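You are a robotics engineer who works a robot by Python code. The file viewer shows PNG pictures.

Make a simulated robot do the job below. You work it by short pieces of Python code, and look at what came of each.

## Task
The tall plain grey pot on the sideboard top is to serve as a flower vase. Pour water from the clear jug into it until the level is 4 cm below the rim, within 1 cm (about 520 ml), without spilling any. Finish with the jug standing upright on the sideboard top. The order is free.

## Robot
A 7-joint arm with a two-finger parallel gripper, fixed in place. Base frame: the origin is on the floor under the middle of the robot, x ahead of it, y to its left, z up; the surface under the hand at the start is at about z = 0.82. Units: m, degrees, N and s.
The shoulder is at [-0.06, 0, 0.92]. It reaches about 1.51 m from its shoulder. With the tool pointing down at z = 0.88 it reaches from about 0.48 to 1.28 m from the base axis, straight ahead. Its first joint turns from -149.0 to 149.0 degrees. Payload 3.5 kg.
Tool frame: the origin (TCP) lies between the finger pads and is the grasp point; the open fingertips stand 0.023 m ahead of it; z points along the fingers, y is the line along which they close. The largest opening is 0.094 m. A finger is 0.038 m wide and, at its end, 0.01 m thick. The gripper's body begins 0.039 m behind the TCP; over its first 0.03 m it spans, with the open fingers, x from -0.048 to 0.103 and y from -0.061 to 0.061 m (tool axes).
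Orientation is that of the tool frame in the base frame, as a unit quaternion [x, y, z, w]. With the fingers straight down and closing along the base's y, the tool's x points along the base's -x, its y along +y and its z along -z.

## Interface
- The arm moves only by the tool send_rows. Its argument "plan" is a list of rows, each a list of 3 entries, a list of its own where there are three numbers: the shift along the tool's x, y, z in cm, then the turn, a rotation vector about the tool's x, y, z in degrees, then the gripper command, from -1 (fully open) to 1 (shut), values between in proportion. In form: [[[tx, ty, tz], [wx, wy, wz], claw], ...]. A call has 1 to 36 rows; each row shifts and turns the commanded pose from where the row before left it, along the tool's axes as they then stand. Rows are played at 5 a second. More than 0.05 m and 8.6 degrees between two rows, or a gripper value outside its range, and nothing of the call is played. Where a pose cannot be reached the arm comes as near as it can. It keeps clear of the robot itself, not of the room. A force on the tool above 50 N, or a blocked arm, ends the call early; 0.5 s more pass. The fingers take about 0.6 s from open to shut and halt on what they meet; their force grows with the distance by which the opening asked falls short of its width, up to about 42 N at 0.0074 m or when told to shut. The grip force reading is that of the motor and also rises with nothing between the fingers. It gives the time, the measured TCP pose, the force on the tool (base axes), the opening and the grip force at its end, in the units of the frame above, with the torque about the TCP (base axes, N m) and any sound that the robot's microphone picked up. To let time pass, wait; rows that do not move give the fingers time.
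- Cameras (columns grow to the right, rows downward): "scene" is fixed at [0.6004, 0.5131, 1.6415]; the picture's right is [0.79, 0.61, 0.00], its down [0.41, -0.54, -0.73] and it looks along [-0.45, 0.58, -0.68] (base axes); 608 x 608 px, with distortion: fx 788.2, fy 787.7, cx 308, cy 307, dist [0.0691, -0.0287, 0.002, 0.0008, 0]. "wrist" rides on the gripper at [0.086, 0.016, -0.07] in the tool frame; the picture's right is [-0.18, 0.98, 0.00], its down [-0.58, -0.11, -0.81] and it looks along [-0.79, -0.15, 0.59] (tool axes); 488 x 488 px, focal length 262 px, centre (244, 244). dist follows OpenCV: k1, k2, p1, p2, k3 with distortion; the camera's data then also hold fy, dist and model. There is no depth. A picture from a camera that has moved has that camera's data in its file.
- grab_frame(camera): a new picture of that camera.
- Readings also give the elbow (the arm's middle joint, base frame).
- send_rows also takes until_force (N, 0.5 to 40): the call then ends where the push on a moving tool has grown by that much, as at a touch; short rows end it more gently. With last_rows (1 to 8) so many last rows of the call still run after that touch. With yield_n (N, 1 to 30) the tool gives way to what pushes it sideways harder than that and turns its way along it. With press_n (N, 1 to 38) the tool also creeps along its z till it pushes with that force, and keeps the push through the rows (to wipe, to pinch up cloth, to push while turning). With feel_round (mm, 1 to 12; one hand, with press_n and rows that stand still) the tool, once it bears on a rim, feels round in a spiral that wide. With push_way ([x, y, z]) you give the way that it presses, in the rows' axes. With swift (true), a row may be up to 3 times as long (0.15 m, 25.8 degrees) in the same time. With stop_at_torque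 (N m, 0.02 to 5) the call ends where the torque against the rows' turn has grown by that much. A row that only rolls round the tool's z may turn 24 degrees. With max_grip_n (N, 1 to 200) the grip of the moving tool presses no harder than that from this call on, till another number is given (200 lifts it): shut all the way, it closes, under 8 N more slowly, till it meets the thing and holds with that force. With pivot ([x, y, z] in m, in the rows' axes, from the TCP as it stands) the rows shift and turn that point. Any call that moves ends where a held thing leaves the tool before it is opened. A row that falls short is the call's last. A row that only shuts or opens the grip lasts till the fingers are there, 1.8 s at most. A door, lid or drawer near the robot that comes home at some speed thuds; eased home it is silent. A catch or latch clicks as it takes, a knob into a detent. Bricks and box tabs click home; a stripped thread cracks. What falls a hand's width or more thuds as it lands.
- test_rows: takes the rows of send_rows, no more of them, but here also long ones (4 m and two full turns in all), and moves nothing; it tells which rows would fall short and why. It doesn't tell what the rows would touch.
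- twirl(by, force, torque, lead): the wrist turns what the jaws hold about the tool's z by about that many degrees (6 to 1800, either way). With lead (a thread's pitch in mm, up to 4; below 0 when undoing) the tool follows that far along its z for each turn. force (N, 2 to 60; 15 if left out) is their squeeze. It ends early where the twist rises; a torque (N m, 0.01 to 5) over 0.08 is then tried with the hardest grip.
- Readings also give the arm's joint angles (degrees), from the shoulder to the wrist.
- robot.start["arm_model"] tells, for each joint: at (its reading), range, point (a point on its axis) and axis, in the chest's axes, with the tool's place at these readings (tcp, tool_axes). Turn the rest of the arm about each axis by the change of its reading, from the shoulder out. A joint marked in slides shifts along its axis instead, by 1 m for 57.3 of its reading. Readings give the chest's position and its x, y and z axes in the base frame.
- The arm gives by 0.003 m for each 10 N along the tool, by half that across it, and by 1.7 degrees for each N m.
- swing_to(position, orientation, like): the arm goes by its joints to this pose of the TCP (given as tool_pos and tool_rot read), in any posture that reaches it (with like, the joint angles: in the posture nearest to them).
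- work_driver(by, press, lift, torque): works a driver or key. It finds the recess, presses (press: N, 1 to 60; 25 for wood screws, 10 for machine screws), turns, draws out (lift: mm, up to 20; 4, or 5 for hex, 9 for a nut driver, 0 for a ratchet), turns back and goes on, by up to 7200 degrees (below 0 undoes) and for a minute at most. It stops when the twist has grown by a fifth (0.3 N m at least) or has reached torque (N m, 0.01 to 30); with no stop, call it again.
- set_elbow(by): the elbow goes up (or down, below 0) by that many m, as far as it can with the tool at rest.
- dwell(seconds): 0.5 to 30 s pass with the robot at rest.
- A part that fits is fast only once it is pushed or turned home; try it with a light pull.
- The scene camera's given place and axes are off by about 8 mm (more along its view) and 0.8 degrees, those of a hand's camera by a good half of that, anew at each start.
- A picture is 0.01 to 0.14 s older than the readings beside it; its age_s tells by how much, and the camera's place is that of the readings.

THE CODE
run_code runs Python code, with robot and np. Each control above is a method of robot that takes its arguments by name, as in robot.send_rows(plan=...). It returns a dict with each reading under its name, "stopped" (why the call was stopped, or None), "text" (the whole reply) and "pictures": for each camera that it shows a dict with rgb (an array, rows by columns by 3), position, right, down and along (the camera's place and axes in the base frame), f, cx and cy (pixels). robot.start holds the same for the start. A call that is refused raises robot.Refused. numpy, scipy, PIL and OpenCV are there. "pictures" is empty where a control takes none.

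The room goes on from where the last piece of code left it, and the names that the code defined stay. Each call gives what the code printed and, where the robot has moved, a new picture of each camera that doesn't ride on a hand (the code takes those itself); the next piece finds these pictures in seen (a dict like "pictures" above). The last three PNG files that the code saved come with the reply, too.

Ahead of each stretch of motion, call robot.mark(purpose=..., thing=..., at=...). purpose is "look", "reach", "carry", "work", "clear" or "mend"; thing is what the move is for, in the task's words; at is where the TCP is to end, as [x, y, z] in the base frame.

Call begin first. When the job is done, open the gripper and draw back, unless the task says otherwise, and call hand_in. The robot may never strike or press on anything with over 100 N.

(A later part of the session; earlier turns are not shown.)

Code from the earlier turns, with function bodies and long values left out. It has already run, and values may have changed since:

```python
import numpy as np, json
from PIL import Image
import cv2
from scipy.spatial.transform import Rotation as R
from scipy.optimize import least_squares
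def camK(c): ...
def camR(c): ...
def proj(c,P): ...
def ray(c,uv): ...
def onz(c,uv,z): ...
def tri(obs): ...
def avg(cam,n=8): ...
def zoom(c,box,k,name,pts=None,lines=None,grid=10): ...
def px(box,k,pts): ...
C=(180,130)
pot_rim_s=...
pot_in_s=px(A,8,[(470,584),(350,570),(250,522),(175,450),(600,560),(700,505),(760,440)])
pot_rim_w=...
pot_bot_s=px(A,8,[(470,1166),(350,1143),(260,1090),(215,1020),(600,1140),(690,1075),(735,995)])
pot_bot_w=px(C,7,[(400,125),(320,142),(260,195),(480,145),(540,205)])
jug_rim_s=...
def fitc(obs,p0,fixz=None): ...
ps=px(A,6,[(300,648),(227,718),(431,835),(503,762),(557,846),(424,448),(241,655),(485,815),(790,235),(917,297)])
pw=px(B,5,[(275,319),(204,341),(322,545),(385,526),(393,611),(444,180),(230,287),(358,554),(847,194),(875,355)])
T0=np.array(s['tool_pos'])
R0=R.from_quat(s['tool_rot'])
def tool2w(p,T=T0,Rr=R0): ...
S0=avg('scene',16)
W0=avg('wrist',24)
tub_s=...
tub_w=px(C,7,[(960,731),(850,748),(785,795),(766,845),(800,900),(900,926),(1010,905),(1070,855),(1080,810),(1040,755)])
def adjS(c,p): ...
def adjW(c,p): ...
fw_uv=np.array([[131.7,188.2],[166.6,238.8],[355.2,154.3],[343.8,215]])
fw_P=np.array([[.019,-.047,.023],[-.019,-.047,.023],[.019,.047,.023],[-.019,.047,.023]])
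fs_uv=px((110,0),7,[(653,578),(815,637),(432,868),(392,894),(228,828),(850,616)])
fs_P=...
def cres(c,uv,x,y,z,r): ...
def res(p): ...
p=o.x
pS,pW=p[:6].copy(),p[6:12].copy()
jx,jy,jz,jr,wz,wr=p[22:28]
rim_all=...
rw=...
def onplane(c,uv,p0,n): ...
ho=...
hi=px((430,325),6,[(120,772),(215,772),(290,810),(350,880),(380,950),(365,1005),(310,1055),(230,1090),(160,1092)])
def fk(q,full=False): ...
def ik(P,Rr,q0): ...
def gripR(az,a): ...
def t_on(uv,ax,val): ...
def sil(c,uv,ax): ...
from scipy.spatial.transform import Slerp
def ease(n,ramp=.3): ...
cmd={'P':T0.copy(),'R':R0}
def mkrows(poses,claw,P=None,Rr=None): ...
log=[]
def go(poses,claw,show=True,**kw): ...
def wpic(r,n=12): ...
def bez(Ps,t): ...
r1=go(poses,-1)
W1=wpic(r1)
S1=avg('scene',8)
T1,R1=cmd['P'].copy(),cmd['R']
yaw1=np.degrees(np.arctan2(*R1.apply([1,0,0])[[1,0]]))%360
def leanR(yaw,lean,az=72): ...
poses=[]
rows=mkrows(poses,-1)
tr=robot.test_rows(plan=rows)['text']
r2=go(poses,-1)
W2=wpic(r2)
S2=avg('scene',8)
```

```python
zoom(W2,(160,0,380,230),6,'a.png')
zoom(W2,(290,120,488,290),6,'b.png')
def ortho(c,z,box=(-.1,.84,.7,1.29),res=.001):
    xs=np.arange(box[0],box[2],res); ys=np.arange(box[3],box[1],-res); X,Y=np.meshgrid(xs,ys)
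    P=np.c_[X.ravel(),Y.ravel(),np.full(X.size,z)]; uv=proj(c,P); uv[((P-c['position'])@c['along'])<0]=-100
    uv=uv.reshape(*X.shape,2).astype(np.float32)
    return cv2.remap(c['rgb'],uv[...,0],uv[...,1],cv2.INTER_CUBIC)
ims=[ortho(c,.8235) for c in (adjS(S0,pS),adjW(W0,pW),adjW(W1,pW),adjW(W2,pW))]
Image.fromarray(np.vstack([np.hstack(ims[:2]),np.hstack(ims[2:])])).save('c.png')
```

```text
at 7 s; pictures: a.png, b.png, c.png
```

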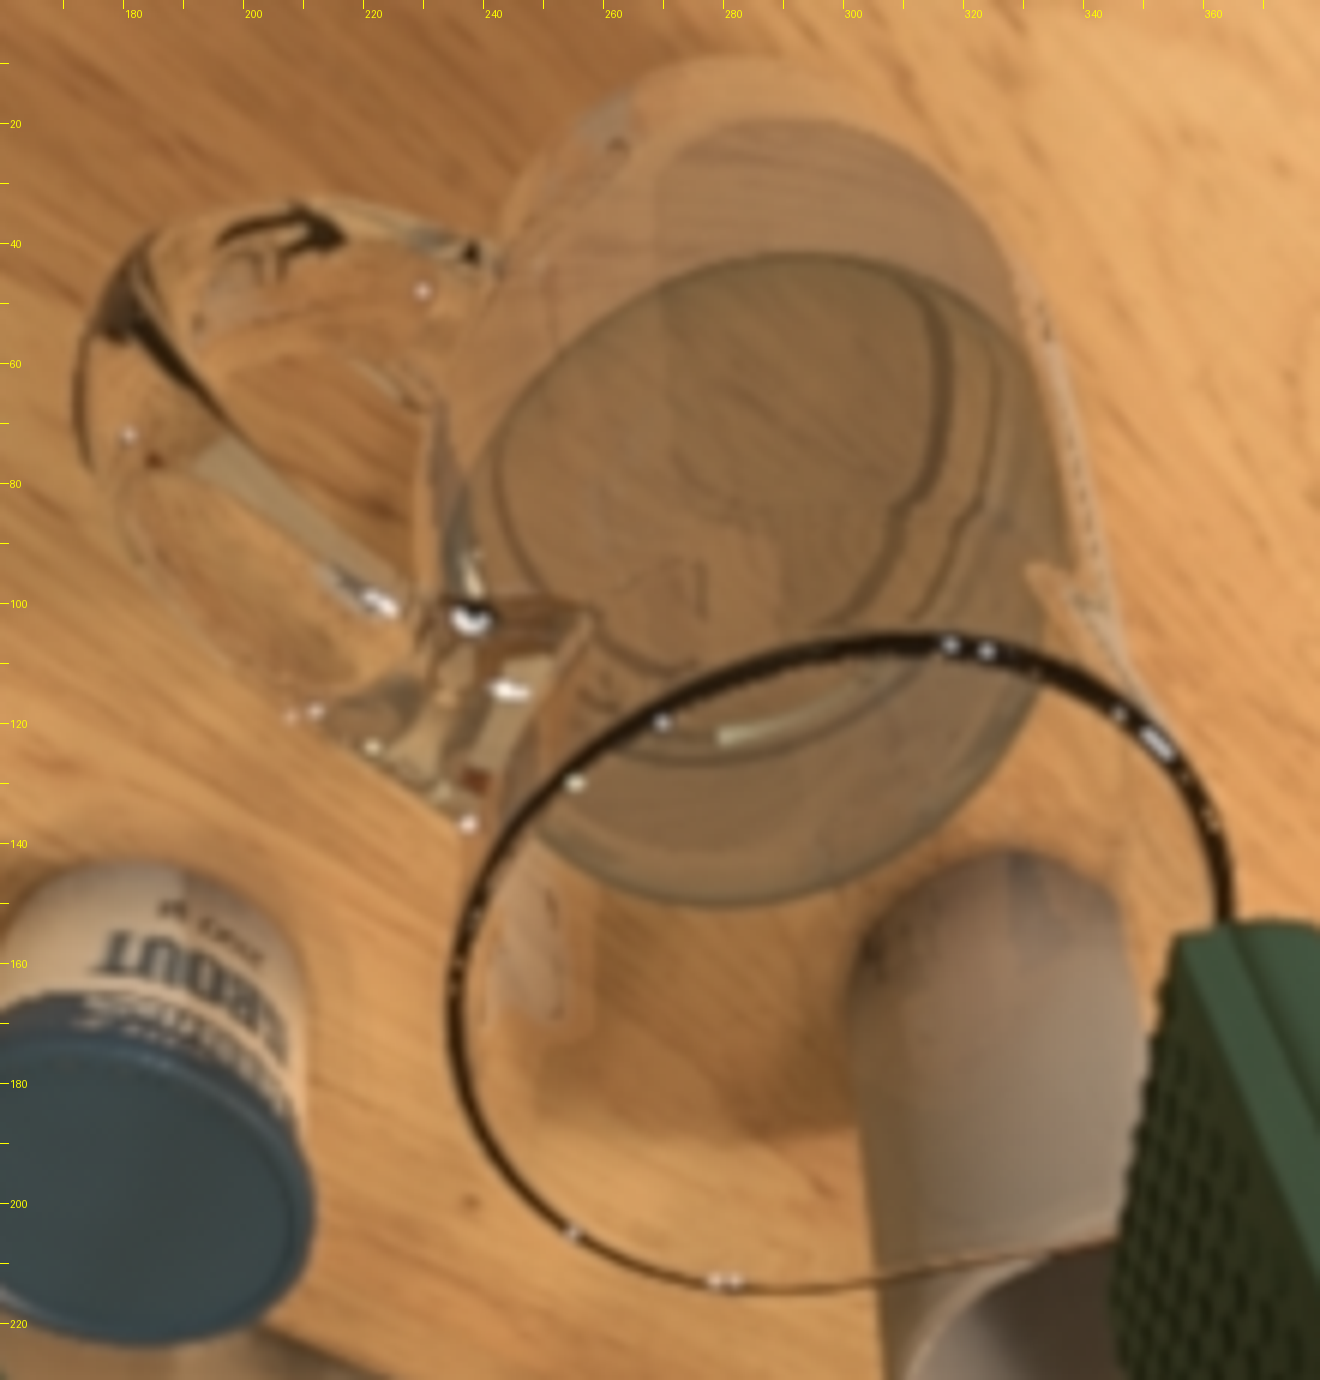

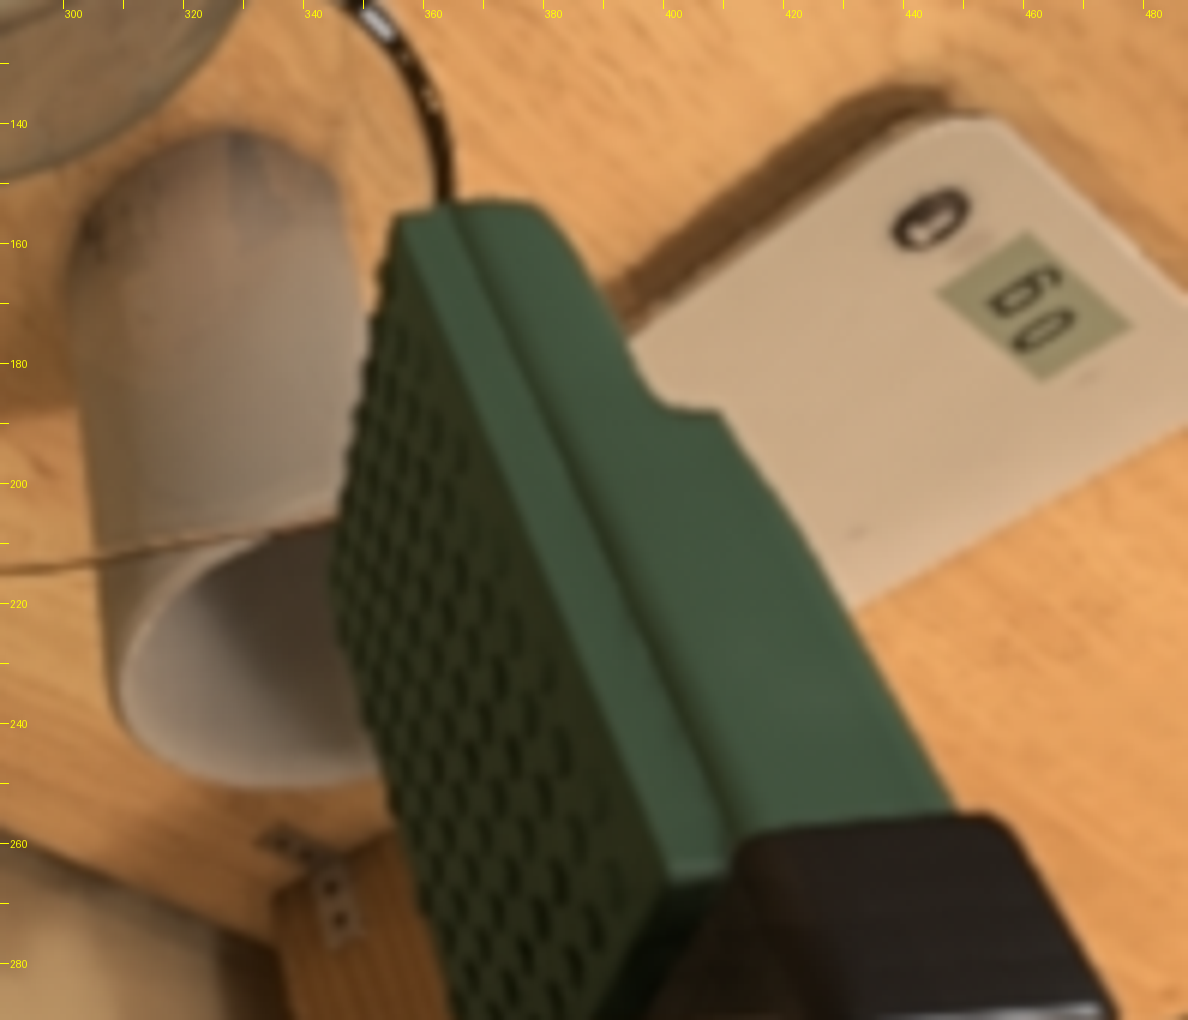

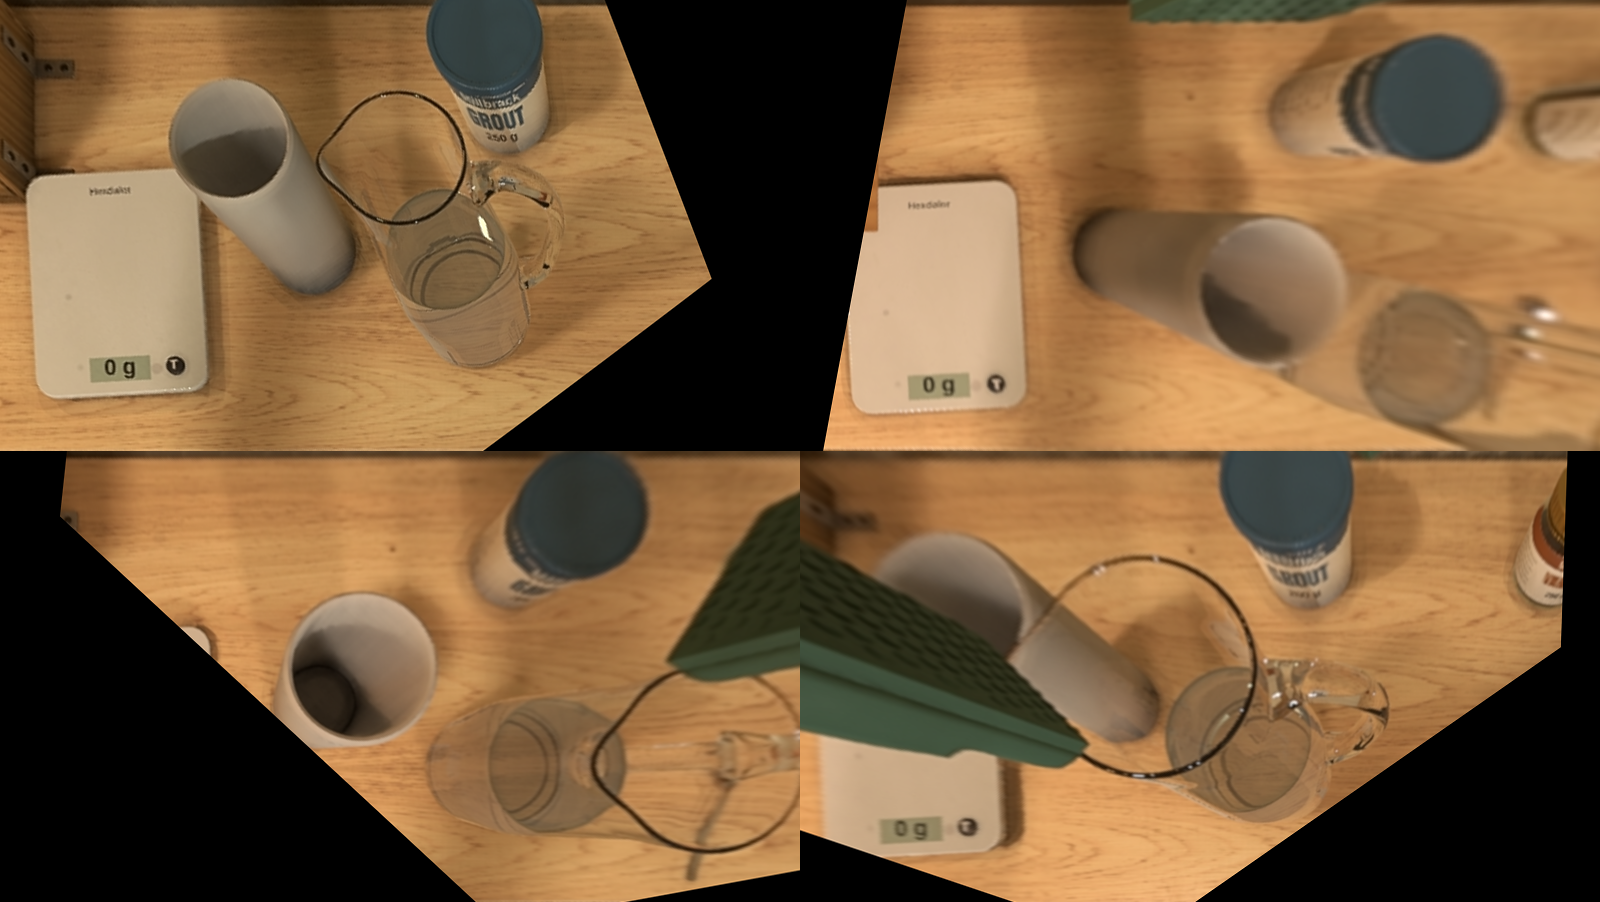

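```python
jr1=px((0,35),6,[(560,586),(500,574),(380,576),(270,576),(200,591),(150,635),(131,700),(145,780),(200,858),(280,922),(480,1016),(560,1028),(630,1027),(752,900),(735,835),(690,750),(650,668),(610,617)])
jr2=px((160,0),6,[(1224,900),(1205,805),(1110,705),(1010,660),(900,643),(800,659),(700,699),(600,757),(520,828),(475,915),(454,1010),(470,1105),(520,1185),(620,1257),(700,1282),(800,1291),(880,1282),(1000,1263),(1090,1248)])
jrs=np.vstack([jug_rim_s,rim_all[1:10]]); jr0=rw[:9]
pr1=px((165,0),8,[(92,560),(102,690),(150,820),(240,930),(370,1010),(530,1040),(680,1008),(810,915),(890,780),(914,640)])
pr1in=px((165,0),8,[(490,173),(380,190),(260,260),(165,380),(620,195),(740,275)])
pr2=px((290,120),6,[(112,690),(130,735),(200,776),(290,790),(370,778)])
pw2=px((290,120),6,[(1042,383),(1134,325),(1026,230),(935,292),(931,220),(856,533),(1088,376),(978,243)])
knot=[(0,px(C,7,[(940,381)])[0]),(1,px((0,0),3,[(788,439)])[0]),(2,px((160,0),6,[(471,1202)])[0])]
fs1_uv=px((240,100),8,[(412,1046),(690,978),(133,598)]); fs1_P=np.array([[.019,-.057,.023],[-.019,-.057,.023],[.019,.047,.023]])
def rimcurve(j,n=720):
    x,y,z,r,ph,b,w,dz=j; a=np.linspace(-np.pi,np.pi,n); g=np.exp(-(a/w)**2)
    return np.c_[x+(r+b*g)*np.cos(a+ph),y+(r+b*g)*np.sin(a+ph),z+dz*g]
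def curveres(c,uv,P):
    q=proj(c,P); o=[]
    for u_ in uv:
        i=min(np.argmin(np.linalg.norm(q-u_,axis=1)),len(q)-2); t=q[i+1]-q[i]; t/=np.linalg.norm(t); e=u_-q[i]; o.append(e[0]*t[1]-e[1]*t[0])
    return np.array(o)
def res2(p,parts=False):
    S=adjS(S0,p[:6]); Ws=[adjW(w_,p[6:12]) for w_ in (W0,W1,W2)]; W=Ws[0]; o={}
    o['prior']=np.r_[p[:3]/.007,p[3:6]/np.radians(.55),p[6:9]/.003,p[9:12]/np.radians(.3)]
    zs,zt=p[12:14]; ft=p[14:17]; o['p2']=np.array([(zt-.82)/.004,ft[0]/.001,ft[1]/.0004,ft[2]/.0007])
    def FP(P): return P+np.c_[np.sign(P[:,0])*ft[0],np.sign(P[:,1])*ft[1],np.full(len(P),ft[2])]
    o['fw']=(proj(W,tool2w(FP(fw_P)))-fw_uv).ravel()
    o['fs']=(proj(S,tool2w(FP(fs_P)))-fs_uv).ravel()
    o['fs1']=(proj(S,tool2w(FP(fs1_P),T1,R1))-fs1_uv).ravel()
    Q=onz(S,ps,zs); o['sc0']=(proj(W,Q)-pw).ravel()/.6; o['sc2']=(proj(Ws[2],Q[:8])-pw2).ravel()/.6
    px_,py_,pz,pr,pb=p[17:22]
    o['prs']=cres(S,pot_rim_s,px_,py_,pz-.001,pr)/.8; o['pr0']=cres(W,pot_rim_w,px_,py_,pz-.001,pr)/1.2
    o['pr1']=cres(Ws[1],pr1,px_,py_,pz-.001,pr)/.6; o['pr2']=cres(Ws[2],pr2,px_,py_,pz-.001,pr)/.6
    o['pb']=np.r_[cres(S,pot_bot_s,px_,py_,zt+.002,pb),cres(W,pot_bot_w,px_,py_,zt+.002,pb)]
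    RC=rimcurve(p[22:30])
    for k,c,u_ in (('js',S,jrs),('j0',W,jr0),('j1',Ws[1],jr1),('j2',Ws[2],jr2)): o[k]=curveres(c,u_,RC)/.6
    o['tub']=np.r_[cres(S,tub_s,*p[30:34]),cres(W,tub_w,*p[30:34])]/1.2
    o['knot']=np.concatenate([proj(Ws[i],[p[34],p[35],zt])[0]-u_ for i,u_ in knot])/.4
    if parts: return o
    return np.concatenate(list(o.values()))
pp=np.r_[p[:22],jx,jy,jz,jr,np.radians(183),.012,.4,0,p[28:32],.29,1.19]
o=least_squares(res2,pp,x_scale=.01); p2=o.x; sd=np.sqrt(np.diag(np.linalg.inv(o.jac.T@o.jac)))
print({k:round(float(np.sqrt(np.mean(v**2))),2) for k,v in res2(p2,True).items()})
print('scene',p2[:3],np.degrees(p2[3:6])); print('wrist',p2[6:9],np.degrees(p2[9:12])); print(p2[12:17]); print('pot',p2[17:22],sd[17:22]); print('jug',p2[22:30],np.degrees(p2[26]),sd[22:30]); print('tub',p2[30:34])
pS,pW=p2[:6].copy(),p2[6:12].copy(); S=adjS(S0,pS); Wa,Wb,Wc=[adjW(w_,pW) for w_ in (W0,W1,W2)]
jx,jy,jz,jr=p2[22:26]; potx,poty,potz,potr,potb=p2[17:22]; zt=p2[13]
for z in (potz,potz-.003): print('pot inner',fitc([(Wb,pr1in)],[potx,poty,z,.045],z),fitc([(S,pot_in_s)],[potx,poty,z,.045],z))
pfl=px((165,0),8,[(312,280),(335,390),(380,470),(450,530),(540,552),(630,530),(700,475),(750,370)])
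for z in (.825,.83,.835,.84): print('floor',fitc([(Wb,pfl)],[potx,poty,z,.04],z))
```

```text
{'prior': 0.88, 'p2': 0.76, 'fw': 0.75, 'fs': 0.34, 'fs1': 0.59, 'sc0': 0.55, 'sc2': 0.58, 'prs': 0.76, 'pr0': 0.57, 'pr1': 1.05, 'pr2': 0.5, 'pb': 0.63, 'js': 0.47, 'j0': 0.52, 'j1': 0.58, 'j2': 0.86, 'tub': 0.55, 'knot': 0.65}
scene [ 0.0016 -0.0095  0.0024] [-0.8819  0.0608 -0.8813]
wrist [0.0009 0.0019 0.0025] [0.1412 0.2026 0.1816]
[ 0.841   0.8236 -0.0005  0.0004  0.    ]
pot [0.215  1.0357 0.9702 0.0509 0.0436] [0.0003 0.0003 0.0009 0.0002 0.0006]
jug [0.3775 0.9716 1.0316 0.0486 3.197  0.0132 0.3561 0.0002] 183.1762243341754 [0.0003 0.0003 0.0008 0.0001 0.0103 0.0004 0.0151 0.0005]
tub [0.4092 1.1757 0.9109 0.0528]
pot inner (array([0.2142, 1.0353, 0.9702, 0.0477]), np.float64(0.13)) (array([0.215 , 1.0344, 0.9702, 0.0472]), np.float64(0.21))
pot inner (array([0.2151, 1.0361, 0.9672, 0.0482]), np.float64(0.13)) (array([0.2132, 1.0367, 0.9616, 0.0474]), np.float64(0.21))
floor (array([0.2172, 1.0374, 2.1671, 0.0375]), np.float64(0.11))
floor (array([0.2161, 1.0365, 0.83  , 0.0371]), np.float64(0.11))
floor (array([0.215 , 1.0356, 0.8212, 0.0366]), np.float64(0.11))
floor (array([ 0.2139,  1.0348, -0.5114,  0.0362]), np.float64(0.11))
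at 7 s; pictures: none, as the robot has not moved
```

```python
from scipy.interpolate import CubicSpline
h2=px((160,0),6,[(380,778),(300,730),(220,660),(150,580),(100,490),(73,420),(73,360),(95,295),(140,245),(200,212),(290,198),(380,205),(460,228),(410,575),(330,510),(250,443),(290,345),(370,360),(230,362)])
hs=np.vstack([ho[1:],hi[1:]])
obsH=[(Wc,h2),(S,hs)]
angs=np.radians([125,90,55,20,-15,-50,-85,-110]); c0=np.array([.066,.955])
def hcl(h,n=160):
    a=np.linspace(angs[0],angs[-1],n); r=CubicSpline(angs[::-1],h[:8][::-1])(a)
    return c0+np.c_[r*np.cos(a),r*np.sin(a)]
def hsurf(h,n=160,m=32,ex=2.6):
    cl=hcl(h,n); T=np.gradient(cl,axis=0); T/=np.linalg.norm(T,axis=1)[:,None]; N=np.c_[-T[:,1],T[:,0]]
    a=np.linspace(0,2*np.pi,m,endpoint=False); ca=np.sign(np.cos(a))*abs(np.cos(a))**(2/ex); sa=np.sign(np.sin(a))*abs(np.sin(a))**(2/ex)
    rz=cl[:,None]+N[:,None]*ca[None,:,None]*h[8]; yy=np.broadcast_to(sa*h[9],rz.shape[:2])
    u=np.array([np.cos(h[10]),np.sin(h[10]),0]); nn=np.array([-u[1],u[0],0])
    return np.array([jx,jy,0])+rz[...,0:1]*u+yy[...,None]*nn+rz[...,1:2]*np.array([0,0,1.])
def hres(h,ex=2.6):
    cl=hcl(h,300); T=np.gradient(cl,axis=0); T/=np.linalg.norm(T,axis=1)[:,None]; N=np.c_[-T[:,1],T[:,0]]
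    u=np.array([np.cos(h[10]),np.sin(h[10]),0]); nn=np.array([-u[1],u[0],0]); o=[]
    for c,uv in obsH:
        for v in ray(c,uv):
            ys=np.linspace(-.016,.016,65); t=(ys-(c['position']-[jx,jy,0])@nn)/(v@nn); P=c['position']+t[:,None]*v
            rz=np.c_[(P-[jx,jy,0])@u,P[:,2]]; D=rz[:,None]-cl[None]; i=np.argmin((D**2).sum(2),1); d=np.linalg.norm(D[np.arange(65),i],axis=1)
            f=((d/h[8])**ex+(abs(ys)/h[9])**ex)**(1/ex); o.append((f.min()-1)*.009/.0008)
    o+=list(np.diff(h[:8],2)/.012)+[(h[10]-np.radians(3.2))/np.radians(.7)]
    return np.array(o)
h0=np.r_[.05,.054,.047,.04,.04,.05,.07,.08,.007,.011,np.radians(3.2)]
oh=least_squares(hres,h0,x_scale=.01,diff_step=1e-3,loss='soft_l1'); hp=oh.x; print(hp,np.degrees(hp[10]),np.std(oh.fun)); print(np.round(oh.fun,1))
print(hcl(hp,14).T)
HS=hsurf(hp,40,24)
zoom(Wc,(160,0,290,160),7,'a.png',lines=[proj(Wc,np.vstack([q,q[:1]])) for q in HS[::2]])
zoom(S,(430,415,520,530),9,'b.png',lines=[proj(S,np.vstack([q,q[:1]])) for q in HS[::2]])
zoom(Wb,(40,110,130,215),9,'c.png',lines=[proj(Wb,np.vstack([q,q[:1]])) for q in HS[::4]])
```

```text
[0.0562 0.0528 0.0468 0.0401 0.0379 0.0444 0.0708 0.0984 0.0061 0.0104 0.0722] 4.134611589103873 0.8231578656319096
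[ 0.   0.3 -0.2 -0.7 -1.5 -0.1  0.6 -0.  -1.9 -1.  -1.2 -0.3  0.5  1.1  1.2 -0.  -0.3  0.7 -0.   0.8  0.3  0.4  0.3 -0.8  0.2  1.4 -0.1  0.1 -2.
  1.6 -0.8 -0.3 -0.2  0.4 -0.5 -0.8 -0.3 -0.2 -0.1  0.4  0.7  1.7  0.1  1.3]
[[0.0338 0.0501 0.0671 0.0824 0.0941 0.1011 0.104  0.1041 0.1018 0.0978 0.0926 0.0828 0.0634 0.0323]
 [1.001  1.0074 1.0076 1.002  0.9918 0.9792 0.9663 0.954  0.9422 0.9304 0.9159 0.897  0.8771 0.8625]]
at 7 s; pictures: a.png, b.png, c.png
```

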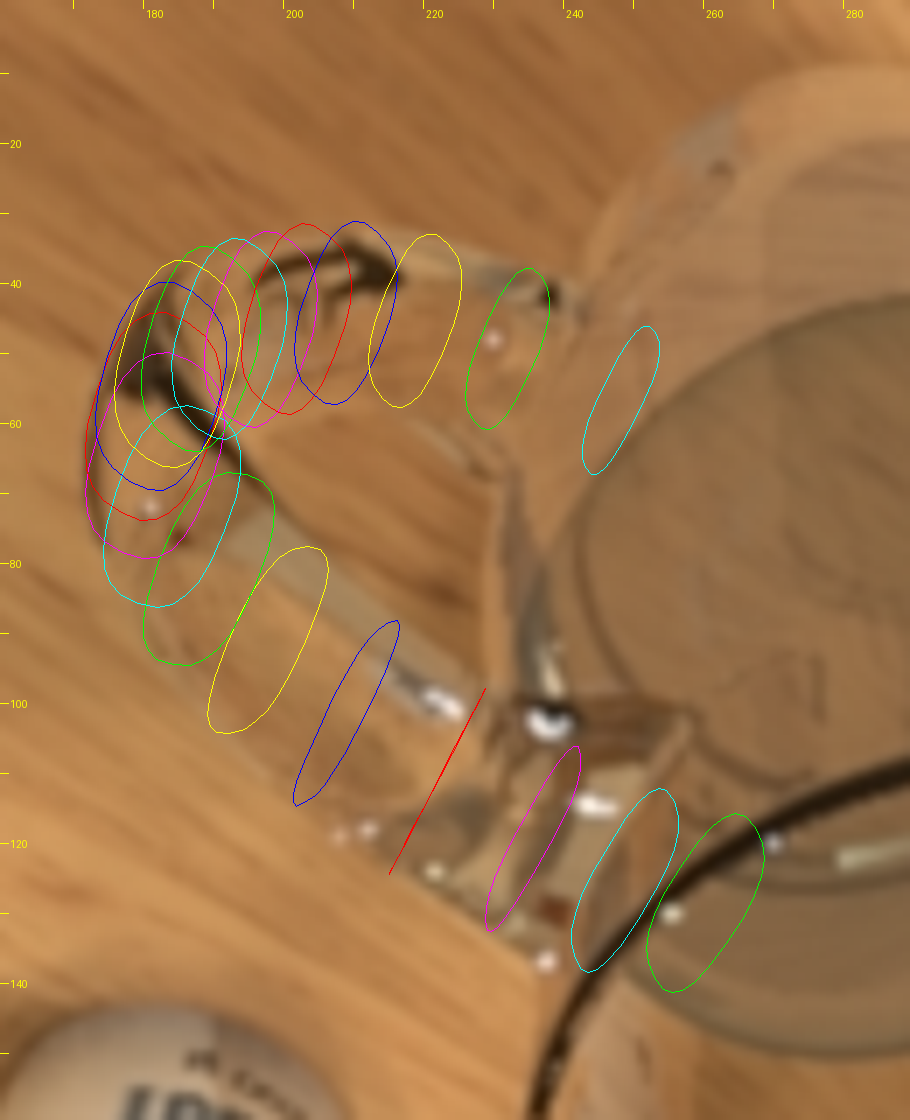

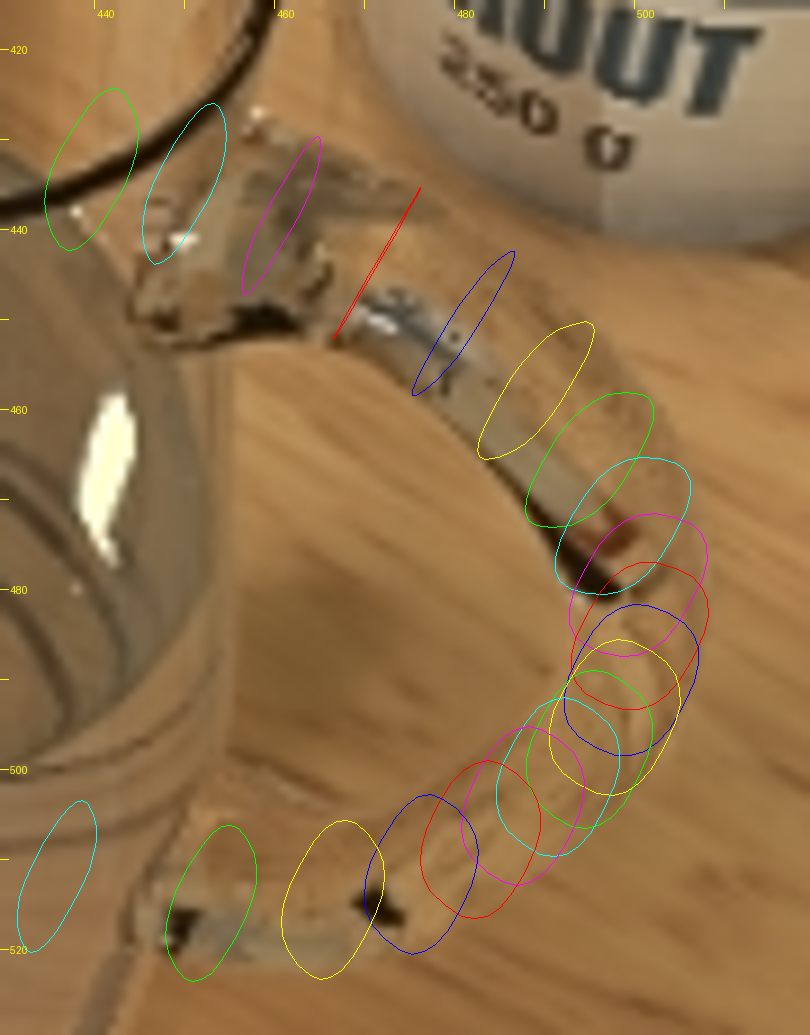

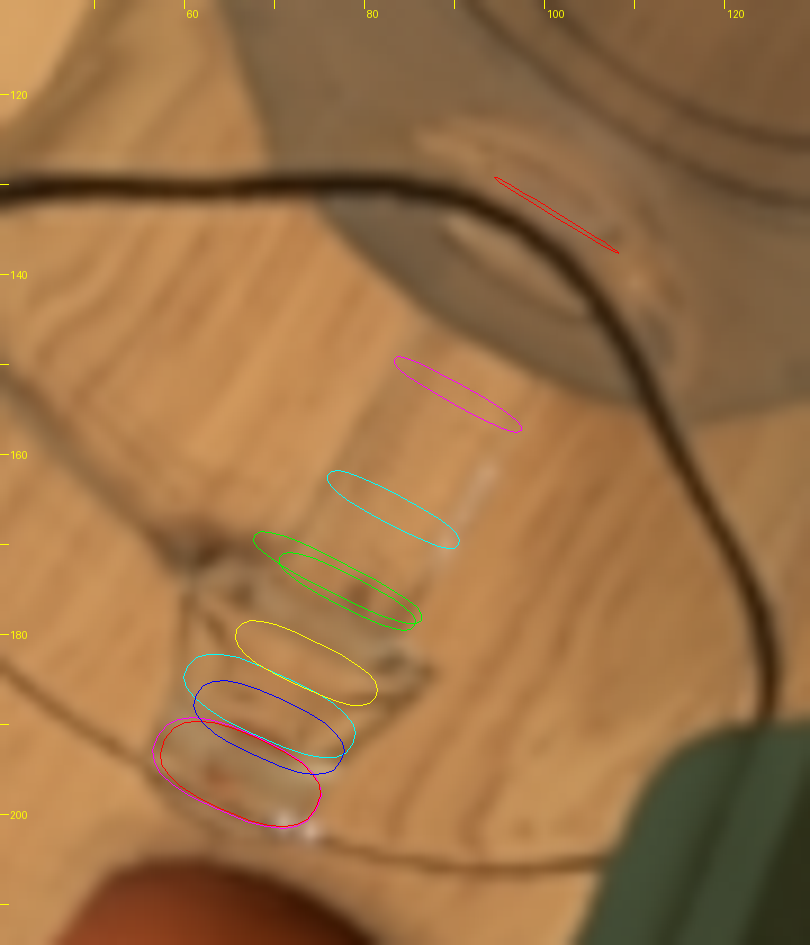

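```python
print('scene L',sil(S,px((335,345),6,[(176,470),(165,520),(148,590),(130,650),(108,740),(91,830),(97,920)]),[jx,jy]).T)
print('scene R',sil(S,px((335,345),6,[(742,470),(728,680),(727,760),(725,850),(715,930)]),[jx,jy]).T)
print('W1',sil(Wb,px((0,35),6,[(470,180),(410,280),(350,380),(300,470),(255,535),(950,560),(900,640),(850,720),(800,800),(765,860)]),[jx,jy]).T)
print('W2',sil(Wc,px((160,0),6,[(1040,290),(1080,440),(1105,560),(1125,650),(412,520),(425,420)]),[jx,jy]).T)
AZ=3.5; LEAN=20
u=np.array([np.cos(np.radians(AZ)),np.sin(np.radians(AZ)),0]); nn=np.array([-u[1],u[0],0]); kk=np.array([0,0,1.])
Rg=gripR(AZ,LEAN)
Acorner=np.array([jx,jy,0])+u*.050+kk*.9665
Pg=Acorner-Rg.apply([-.019,0,.023]); print('grasp',Pg,ik(Pg,Rg,[-60,100,18,18,0,-100,-130]))
Ppre=Pg-Rg.apply([0,0,.05]); print(Ppre,ik(Ppre,Rg,[-60,100,18,18,0,-100,-130]))
Pn=cmd['P'].copy(); ts=ease(12,.35)
poses=[(bez([Pn,[.475,.975,1.11],Ppre-Rg.apply([0,0,.035]),Ppre],t),gripR(315+(360+AZ-315)*min(1,t*1.12),LEAN*t**1.4)) for t in ts]
claw=-1+.85*ts
rows=mkrows(poses,claw); tr=robot.test_rows(plan=rows)['text']; print(round(max(np.linalg.norm(r[1]) for r in rows),1),tr)
RC=rimcurve(p2[22:30],200)
def boxdist(P,Rr,pts,lo,hi):
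    q=Rr.inv().apply(pts-P); return np.linalg.norm(np.maximum(0,np.maximum(np.array(lo)-q,q-np.array(hi))),axis=1).min()
allp=np.vstack([RC,hsurf(hp,60,16).reshape(-1,3)])
for (P_,R_),g in zip(poses,claw):
    w_=(1-g)/2*.047
    print(np.round([boxdist(P_,R_,allp,[-.019,w_,-.04],[.019,w_+.015,.023]),boxdist(P_,R_,allp,[-.019,-w_-.015,-.04],[.019,-w_,.023]),boxdist(P_,R_,allp,[-.048,-.061,-.1],[.103,.061,-.039])],3),end=' ')
```

```text
scene L [[0.0465 0.0479 0.0502 0.0528 0.056  0.0584 0.0565]
 [0.9894 0.9754 0.9552 0.9375 0.91   0.8813 0.851 ]]
scene R [[0.0483 0.0525 0.055  0.0577 0.0587]
 [1.012  0.9554 0.9329 0.9066 0.8815]]
W1 [[0.0571 0.0536 0.0504 0.0476 0.0465 0.0596 0.0554 0.0516 0.0482 0.0464]
 [0.8795 0.919  0.9539 0.9813 1.001  0.8883 0.9249 0.9577 0.987  1.007 ]]
W2 [[0.0585 0.054  0.0502 0.0479 0.0591 0.0584]
 [0.8979 0.9432 0.9727 0.9928 0.9041 0.8602]]
grasp [0.4531 0.9762 0.9816] [ -59.7914  101.148    17.6427   17.6427   17.8111 -111.5886 -118.6228]
[0.4701 0.9772 1.0286] [ -59.0786  103.3058   18.1958   18.1958   17.9622 -113.8561 -118.6228]
7.2 every row is in reach
[0.075 0.083 0.137] [0.072 0.082 0.134] [0.065 0.079 0.127] [0.056 0.074 0.118] [0.046 0.066 0.107] [0.037 0.057 0.096] [0.031 0.048 0.085] [0.028 0.038 0.074] [0.026 0.026 0.064] [0.021 0.019 0.056] [0.019 0.017 0.052] [0.018 0.017 0.051]
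at 7 s; pictures: scene
```

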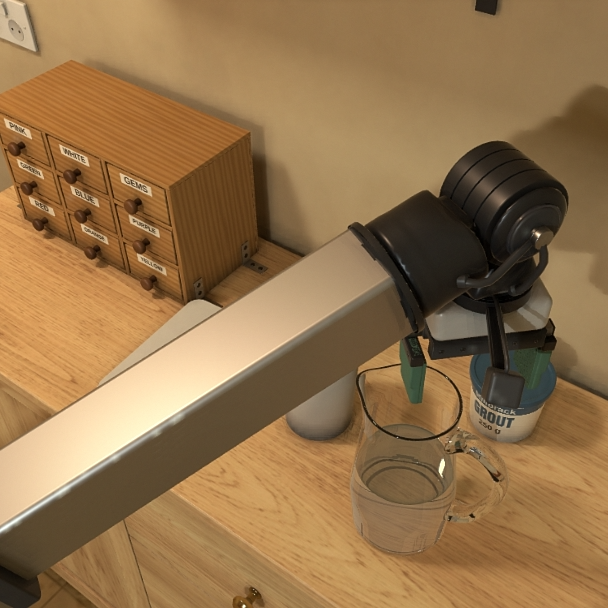

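```python
robot.mark(purpose='reach',thing='clear jug',at=list(map(float,Pg)))
r3=go(poses,claw)
W3=wpic(r3); S3=avg('scene',8)
Wd=adjW(W3,pW)
zoom(Wd,(100,0,400,320),4,'a.png',grid=20)
zoom(Wd,(100,0,400,320),4,'b.png',grid=20,lines=[proj(Wd,RC)]+[proj(Wd,np.vstack([q,q[:1]])) for q in HS[::3]])
```

```text
time_s: 10.1
tool_pos: [0.4707, 0.9792, 1.0297]
tool_rot: [0.985, 0.03, -0.172, 0.007]
wrist_force: [-0.9, 0.3, 0.0]
moment: [0.0, -0.03, 0.01]
width: 0.0541
grasp_force: 0.1
joint angles: [-59.0, 103.4, 18.3, 18.3, 17.8, -114.1, -118.7]
elbow: [0.4766, 0.8984, 1.1712]
joints allow a turn about the tool's z of: [80.0, -50.0]
chest position: [-0.0591, 0.0013, 0.919]
chest axes: [[1.0, 0.0, 0.0003], [0.0, 1.0, -0.0018], [-0.0003, 0.0018, 1.0]]
err mm [0.5616 1.9643 1.1008] deg [-0.187  -0.1956  0.024 ]
at 10 s; pictures: scene, a.png, b.png
```

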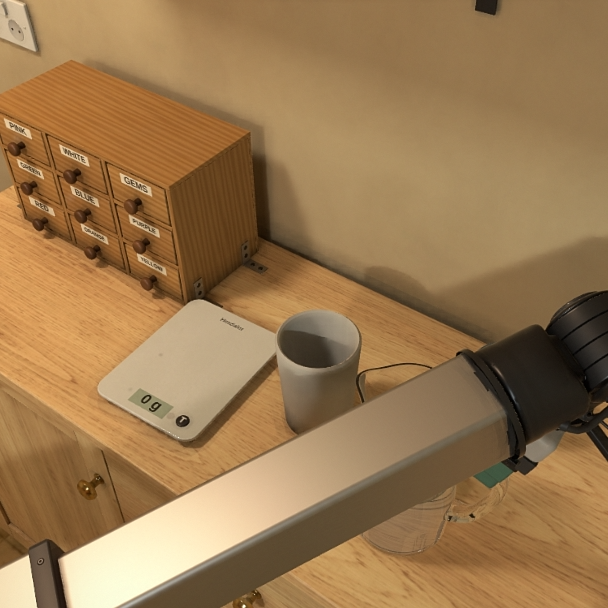

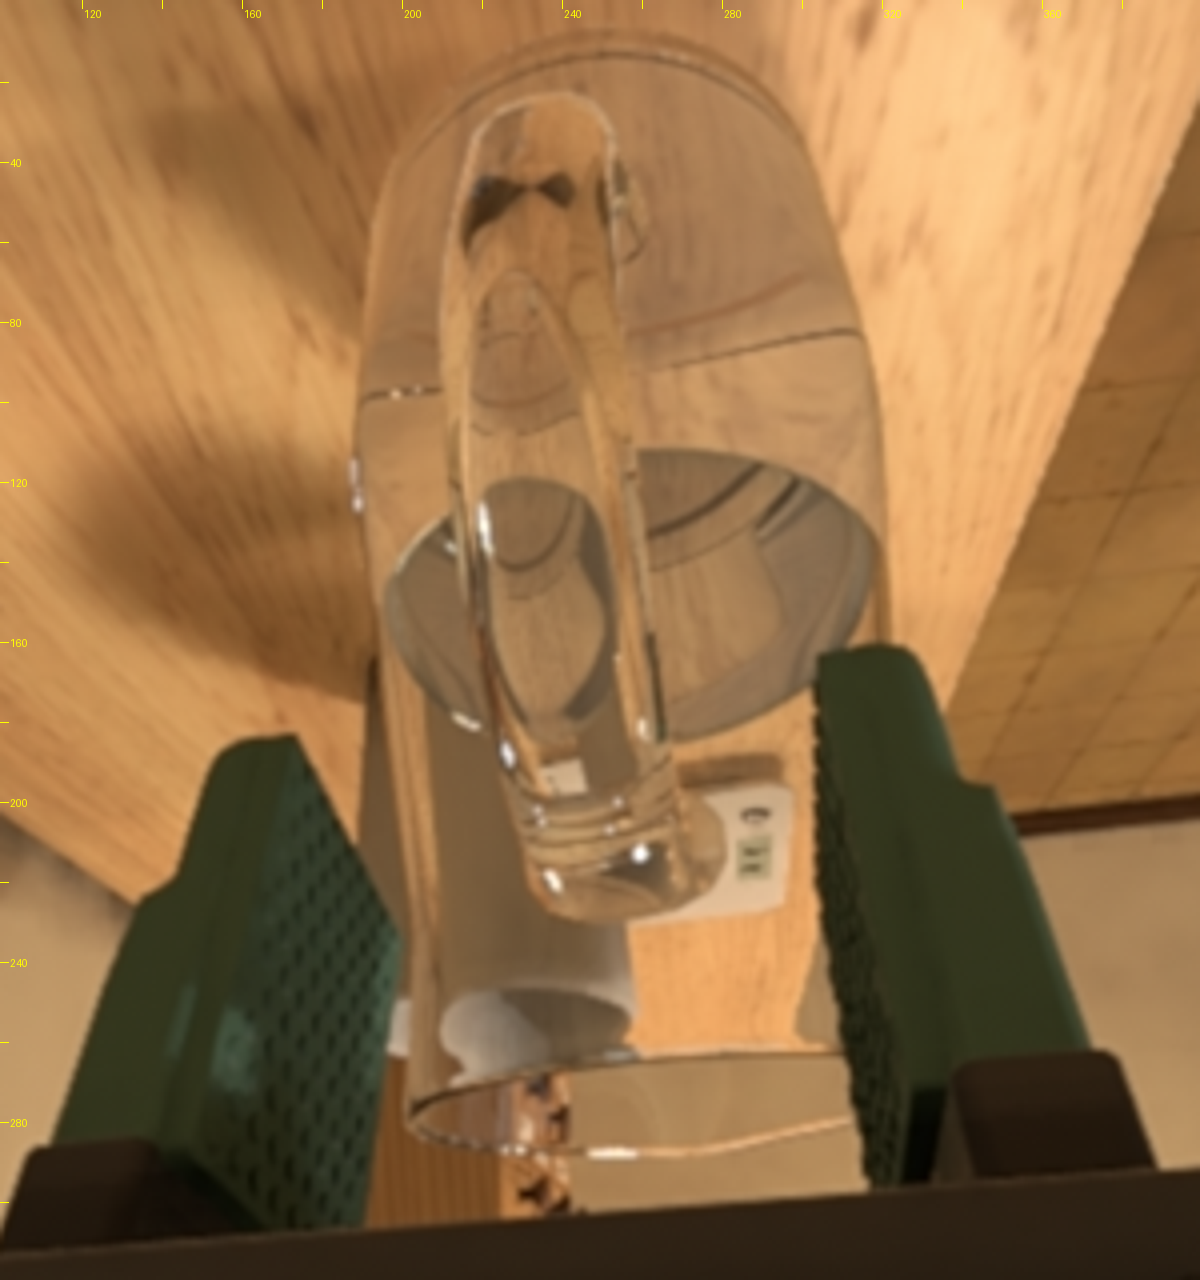

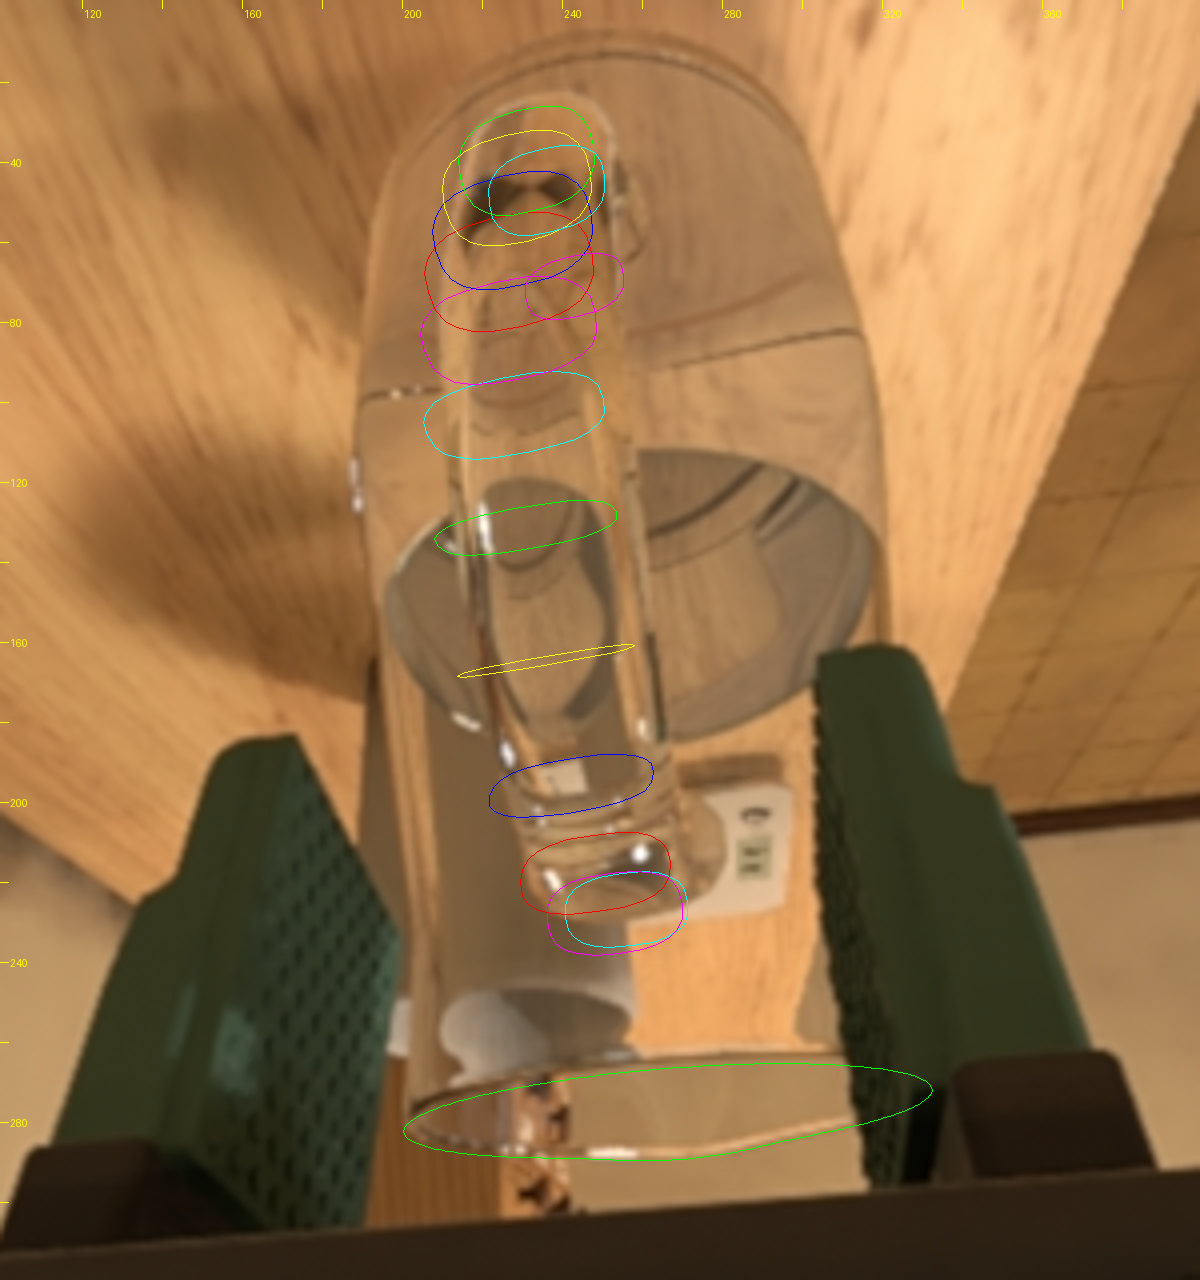

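```python
h3=px((100,0),4,[(470,150),(452,230),(440,320),(443,420),(452,520),(465,610),(480,690),(500,765),(560,91),(613,140),(622,300),(635,420),(648,560),(660,680),(668,750)])
obsH=[(Wc,h2),(S,hs),(Wd,h3)]
def hres2(h):
    o=hres(h); return o[:-1]
oh=least_squares(hres2,hp,x_scale=.01,diff_step=1e-3,loss='soft_l1'); hp=oh.x; print(hp,np.degrees(hp[10]),np.std(oh.fun)); print(np.round(oh.fun,1))
print(hcl(hp,14).T)
print('W3 sil',sil(Wd,px((100,0),4,[(368,270),(355,450),(368,620),(385,760),(405,930),(410,1080),(845,270),(880,420),(890,620)]),[jx,jy]).T)
r3p=px((100,0),4,[(408,1115),(460,1088),(560,1065),(700,1052),(830,1050),(460,1143),(560,1153),(700,1152),(800,1130)])
def f(v):
    j=p2[22:30].copy(); j[2]+=v[0]; return curveres(Wd,r3p,rimcurve(j))
o=least_squares(f,[0.]); print(o.x,o.fun)
# outline of the shut fingers at the planned grasp
HS=hsurf(hp,40,24)
```

```text
[0.0564 0.0541 0.0478 0.0402 0.0374 0.0438 0.0693 0.0929 0.0064 0.0103 0.06  ] 3.4381836419798817 1.246995944908971
[ 0.2  0.6  0.1 -0.4 -1.2 -0.   0.4 -0.3 -2.3 -1.5 -1.8 -0.7  0.4  0.8  0.8 -0.5  0.3  1.1  0.3  0.6  0.3  0.4  0.4 -0.6  0.4  1.5 -0.1 -0.1 -1.7
  1.7 -0.9 -0.6 -0.8 -0.3 -0.9 -0.9 -1.  -0.9 -1.2 -0.9 -1.  -1.1 -1.2 -1.3 -1.9  3.3  2.5  0.   3.7  1.9  2.8  1.4 -0.3 -0.1  0.4  0.8  1.6 -0.2]
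[[0.0336 0.0498 0.0671 0.0828 0.0947 0.1015 0.104  0.1037 0.1013 0.0974 0.0923 0.0826 0.0635 0.0342]
 [1.0012 1.0083 1.0089 1.0032 0.9926 0.9795 0.9663 0.954  0.9424 0.9308 0.9164 0.8978 0.8793 0.8677]]
W3 sil [[0.0535 0.0567 0.0542 0.0511 0.0478 0.0474 0.0588 0.0602 0.0553]
 [0.8276 0.8814 0.9244 0.9565 0.9926 1.022  0.8506 0.8929 0.9387]]
[-0.002] [ 0.4906 -0.0978 -0.5723 -0.1996 -0.4576  0.1789 -0.8383 -0.6499 -0.3131]
at 10 s; pictures: none, as the robot has not moved
```

```python
cmd['P'],cmd['R']=np.array(r3['tool_pos']),R.from_quat(r3['tool_rot'])
AZ=3.0
u=np.array([np.cos(np.radians(AZ)),np.sin(np.radians(AZ)),0]); nn=np.array([-u[1],u[0],0])
Rg=gripR(AZ,LEAN); JC=np.array([jx,jy-.0005,0])
Acorner=JC+u*.0502+kk*.966
Pg=Acorner-Rg.apply([-.019,0,.023]); print(Pg)
print('dwell0',robot.grab_frame(camera='wrist')['text'])
Pn,Rn=cmd['P'].copy(),cmd['R']; sl=Slerp([0,1],R.concatenate([Rn,Rg])); ts=np.clip(ease(7,.4),0,1)
poses=[(Pn+(Pg-Pn)*t,sl(t)) for t in ts]+[(Pg,Rg)]*5
claw=np.r_[-.15+.4*ts,.35,.5,.7,1,1]
rows=mkrows(poses,claw); tr=robot.test_rows(plan=rows)['text']; print(tr); assert 'every row' in tr
robot.mark(purpose='reach',thing='clear jug',at=list(map(float,Pg)))
r4=go(poses,claw)
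W4=wpic(r4); We=adjW(W4,pW)
zoom(We,(100,0,400,320),4,'a.png',grid=20)
zoom(We,(100,0,400,320),4,'b.png',grid=20,lines=[proj(We,RC)]+[proj(We,np.vstack([q,q[:1]])) for q in HS[::3]])
```

```text
[0.4533 0.975  0.9811]
dwell0 taken
every row is in reach
time_s: 13.2
tool_pos: [0.4539, 0.9749, 0.9803]
tool_rot: [0.984, 0.029, -0.176, 0.007]
wrist_force: [3.8, -1.1, 0.1]
mean force: [2.43, 0.23, -0.06]
moment: [0.07, -0.02, 0.03]
width: 0.0222
grasp_force: 41.8
joint angles: [-59.6, 101.2, 17.6, 17.6, 18.0, -111.8, -118.5]
elbow: [0.4647, 0.8913, 1.1248]
joints allow a turn about the tool's z of: [80.0, -50.0]
chest position: [-0.059, 0.0013, 0.919]
chest axes: [[1.0, 0.0, 0.0002], [0.0, 1.0, -0.0019], [-0.0002, 0.0019, 1.0]]
err mm [ 0.5935 -0.1424 -0.8145] deg [-0.2202  0.2758  0.4123]
at 13 s; pictures: scene, a.png, b.png
```

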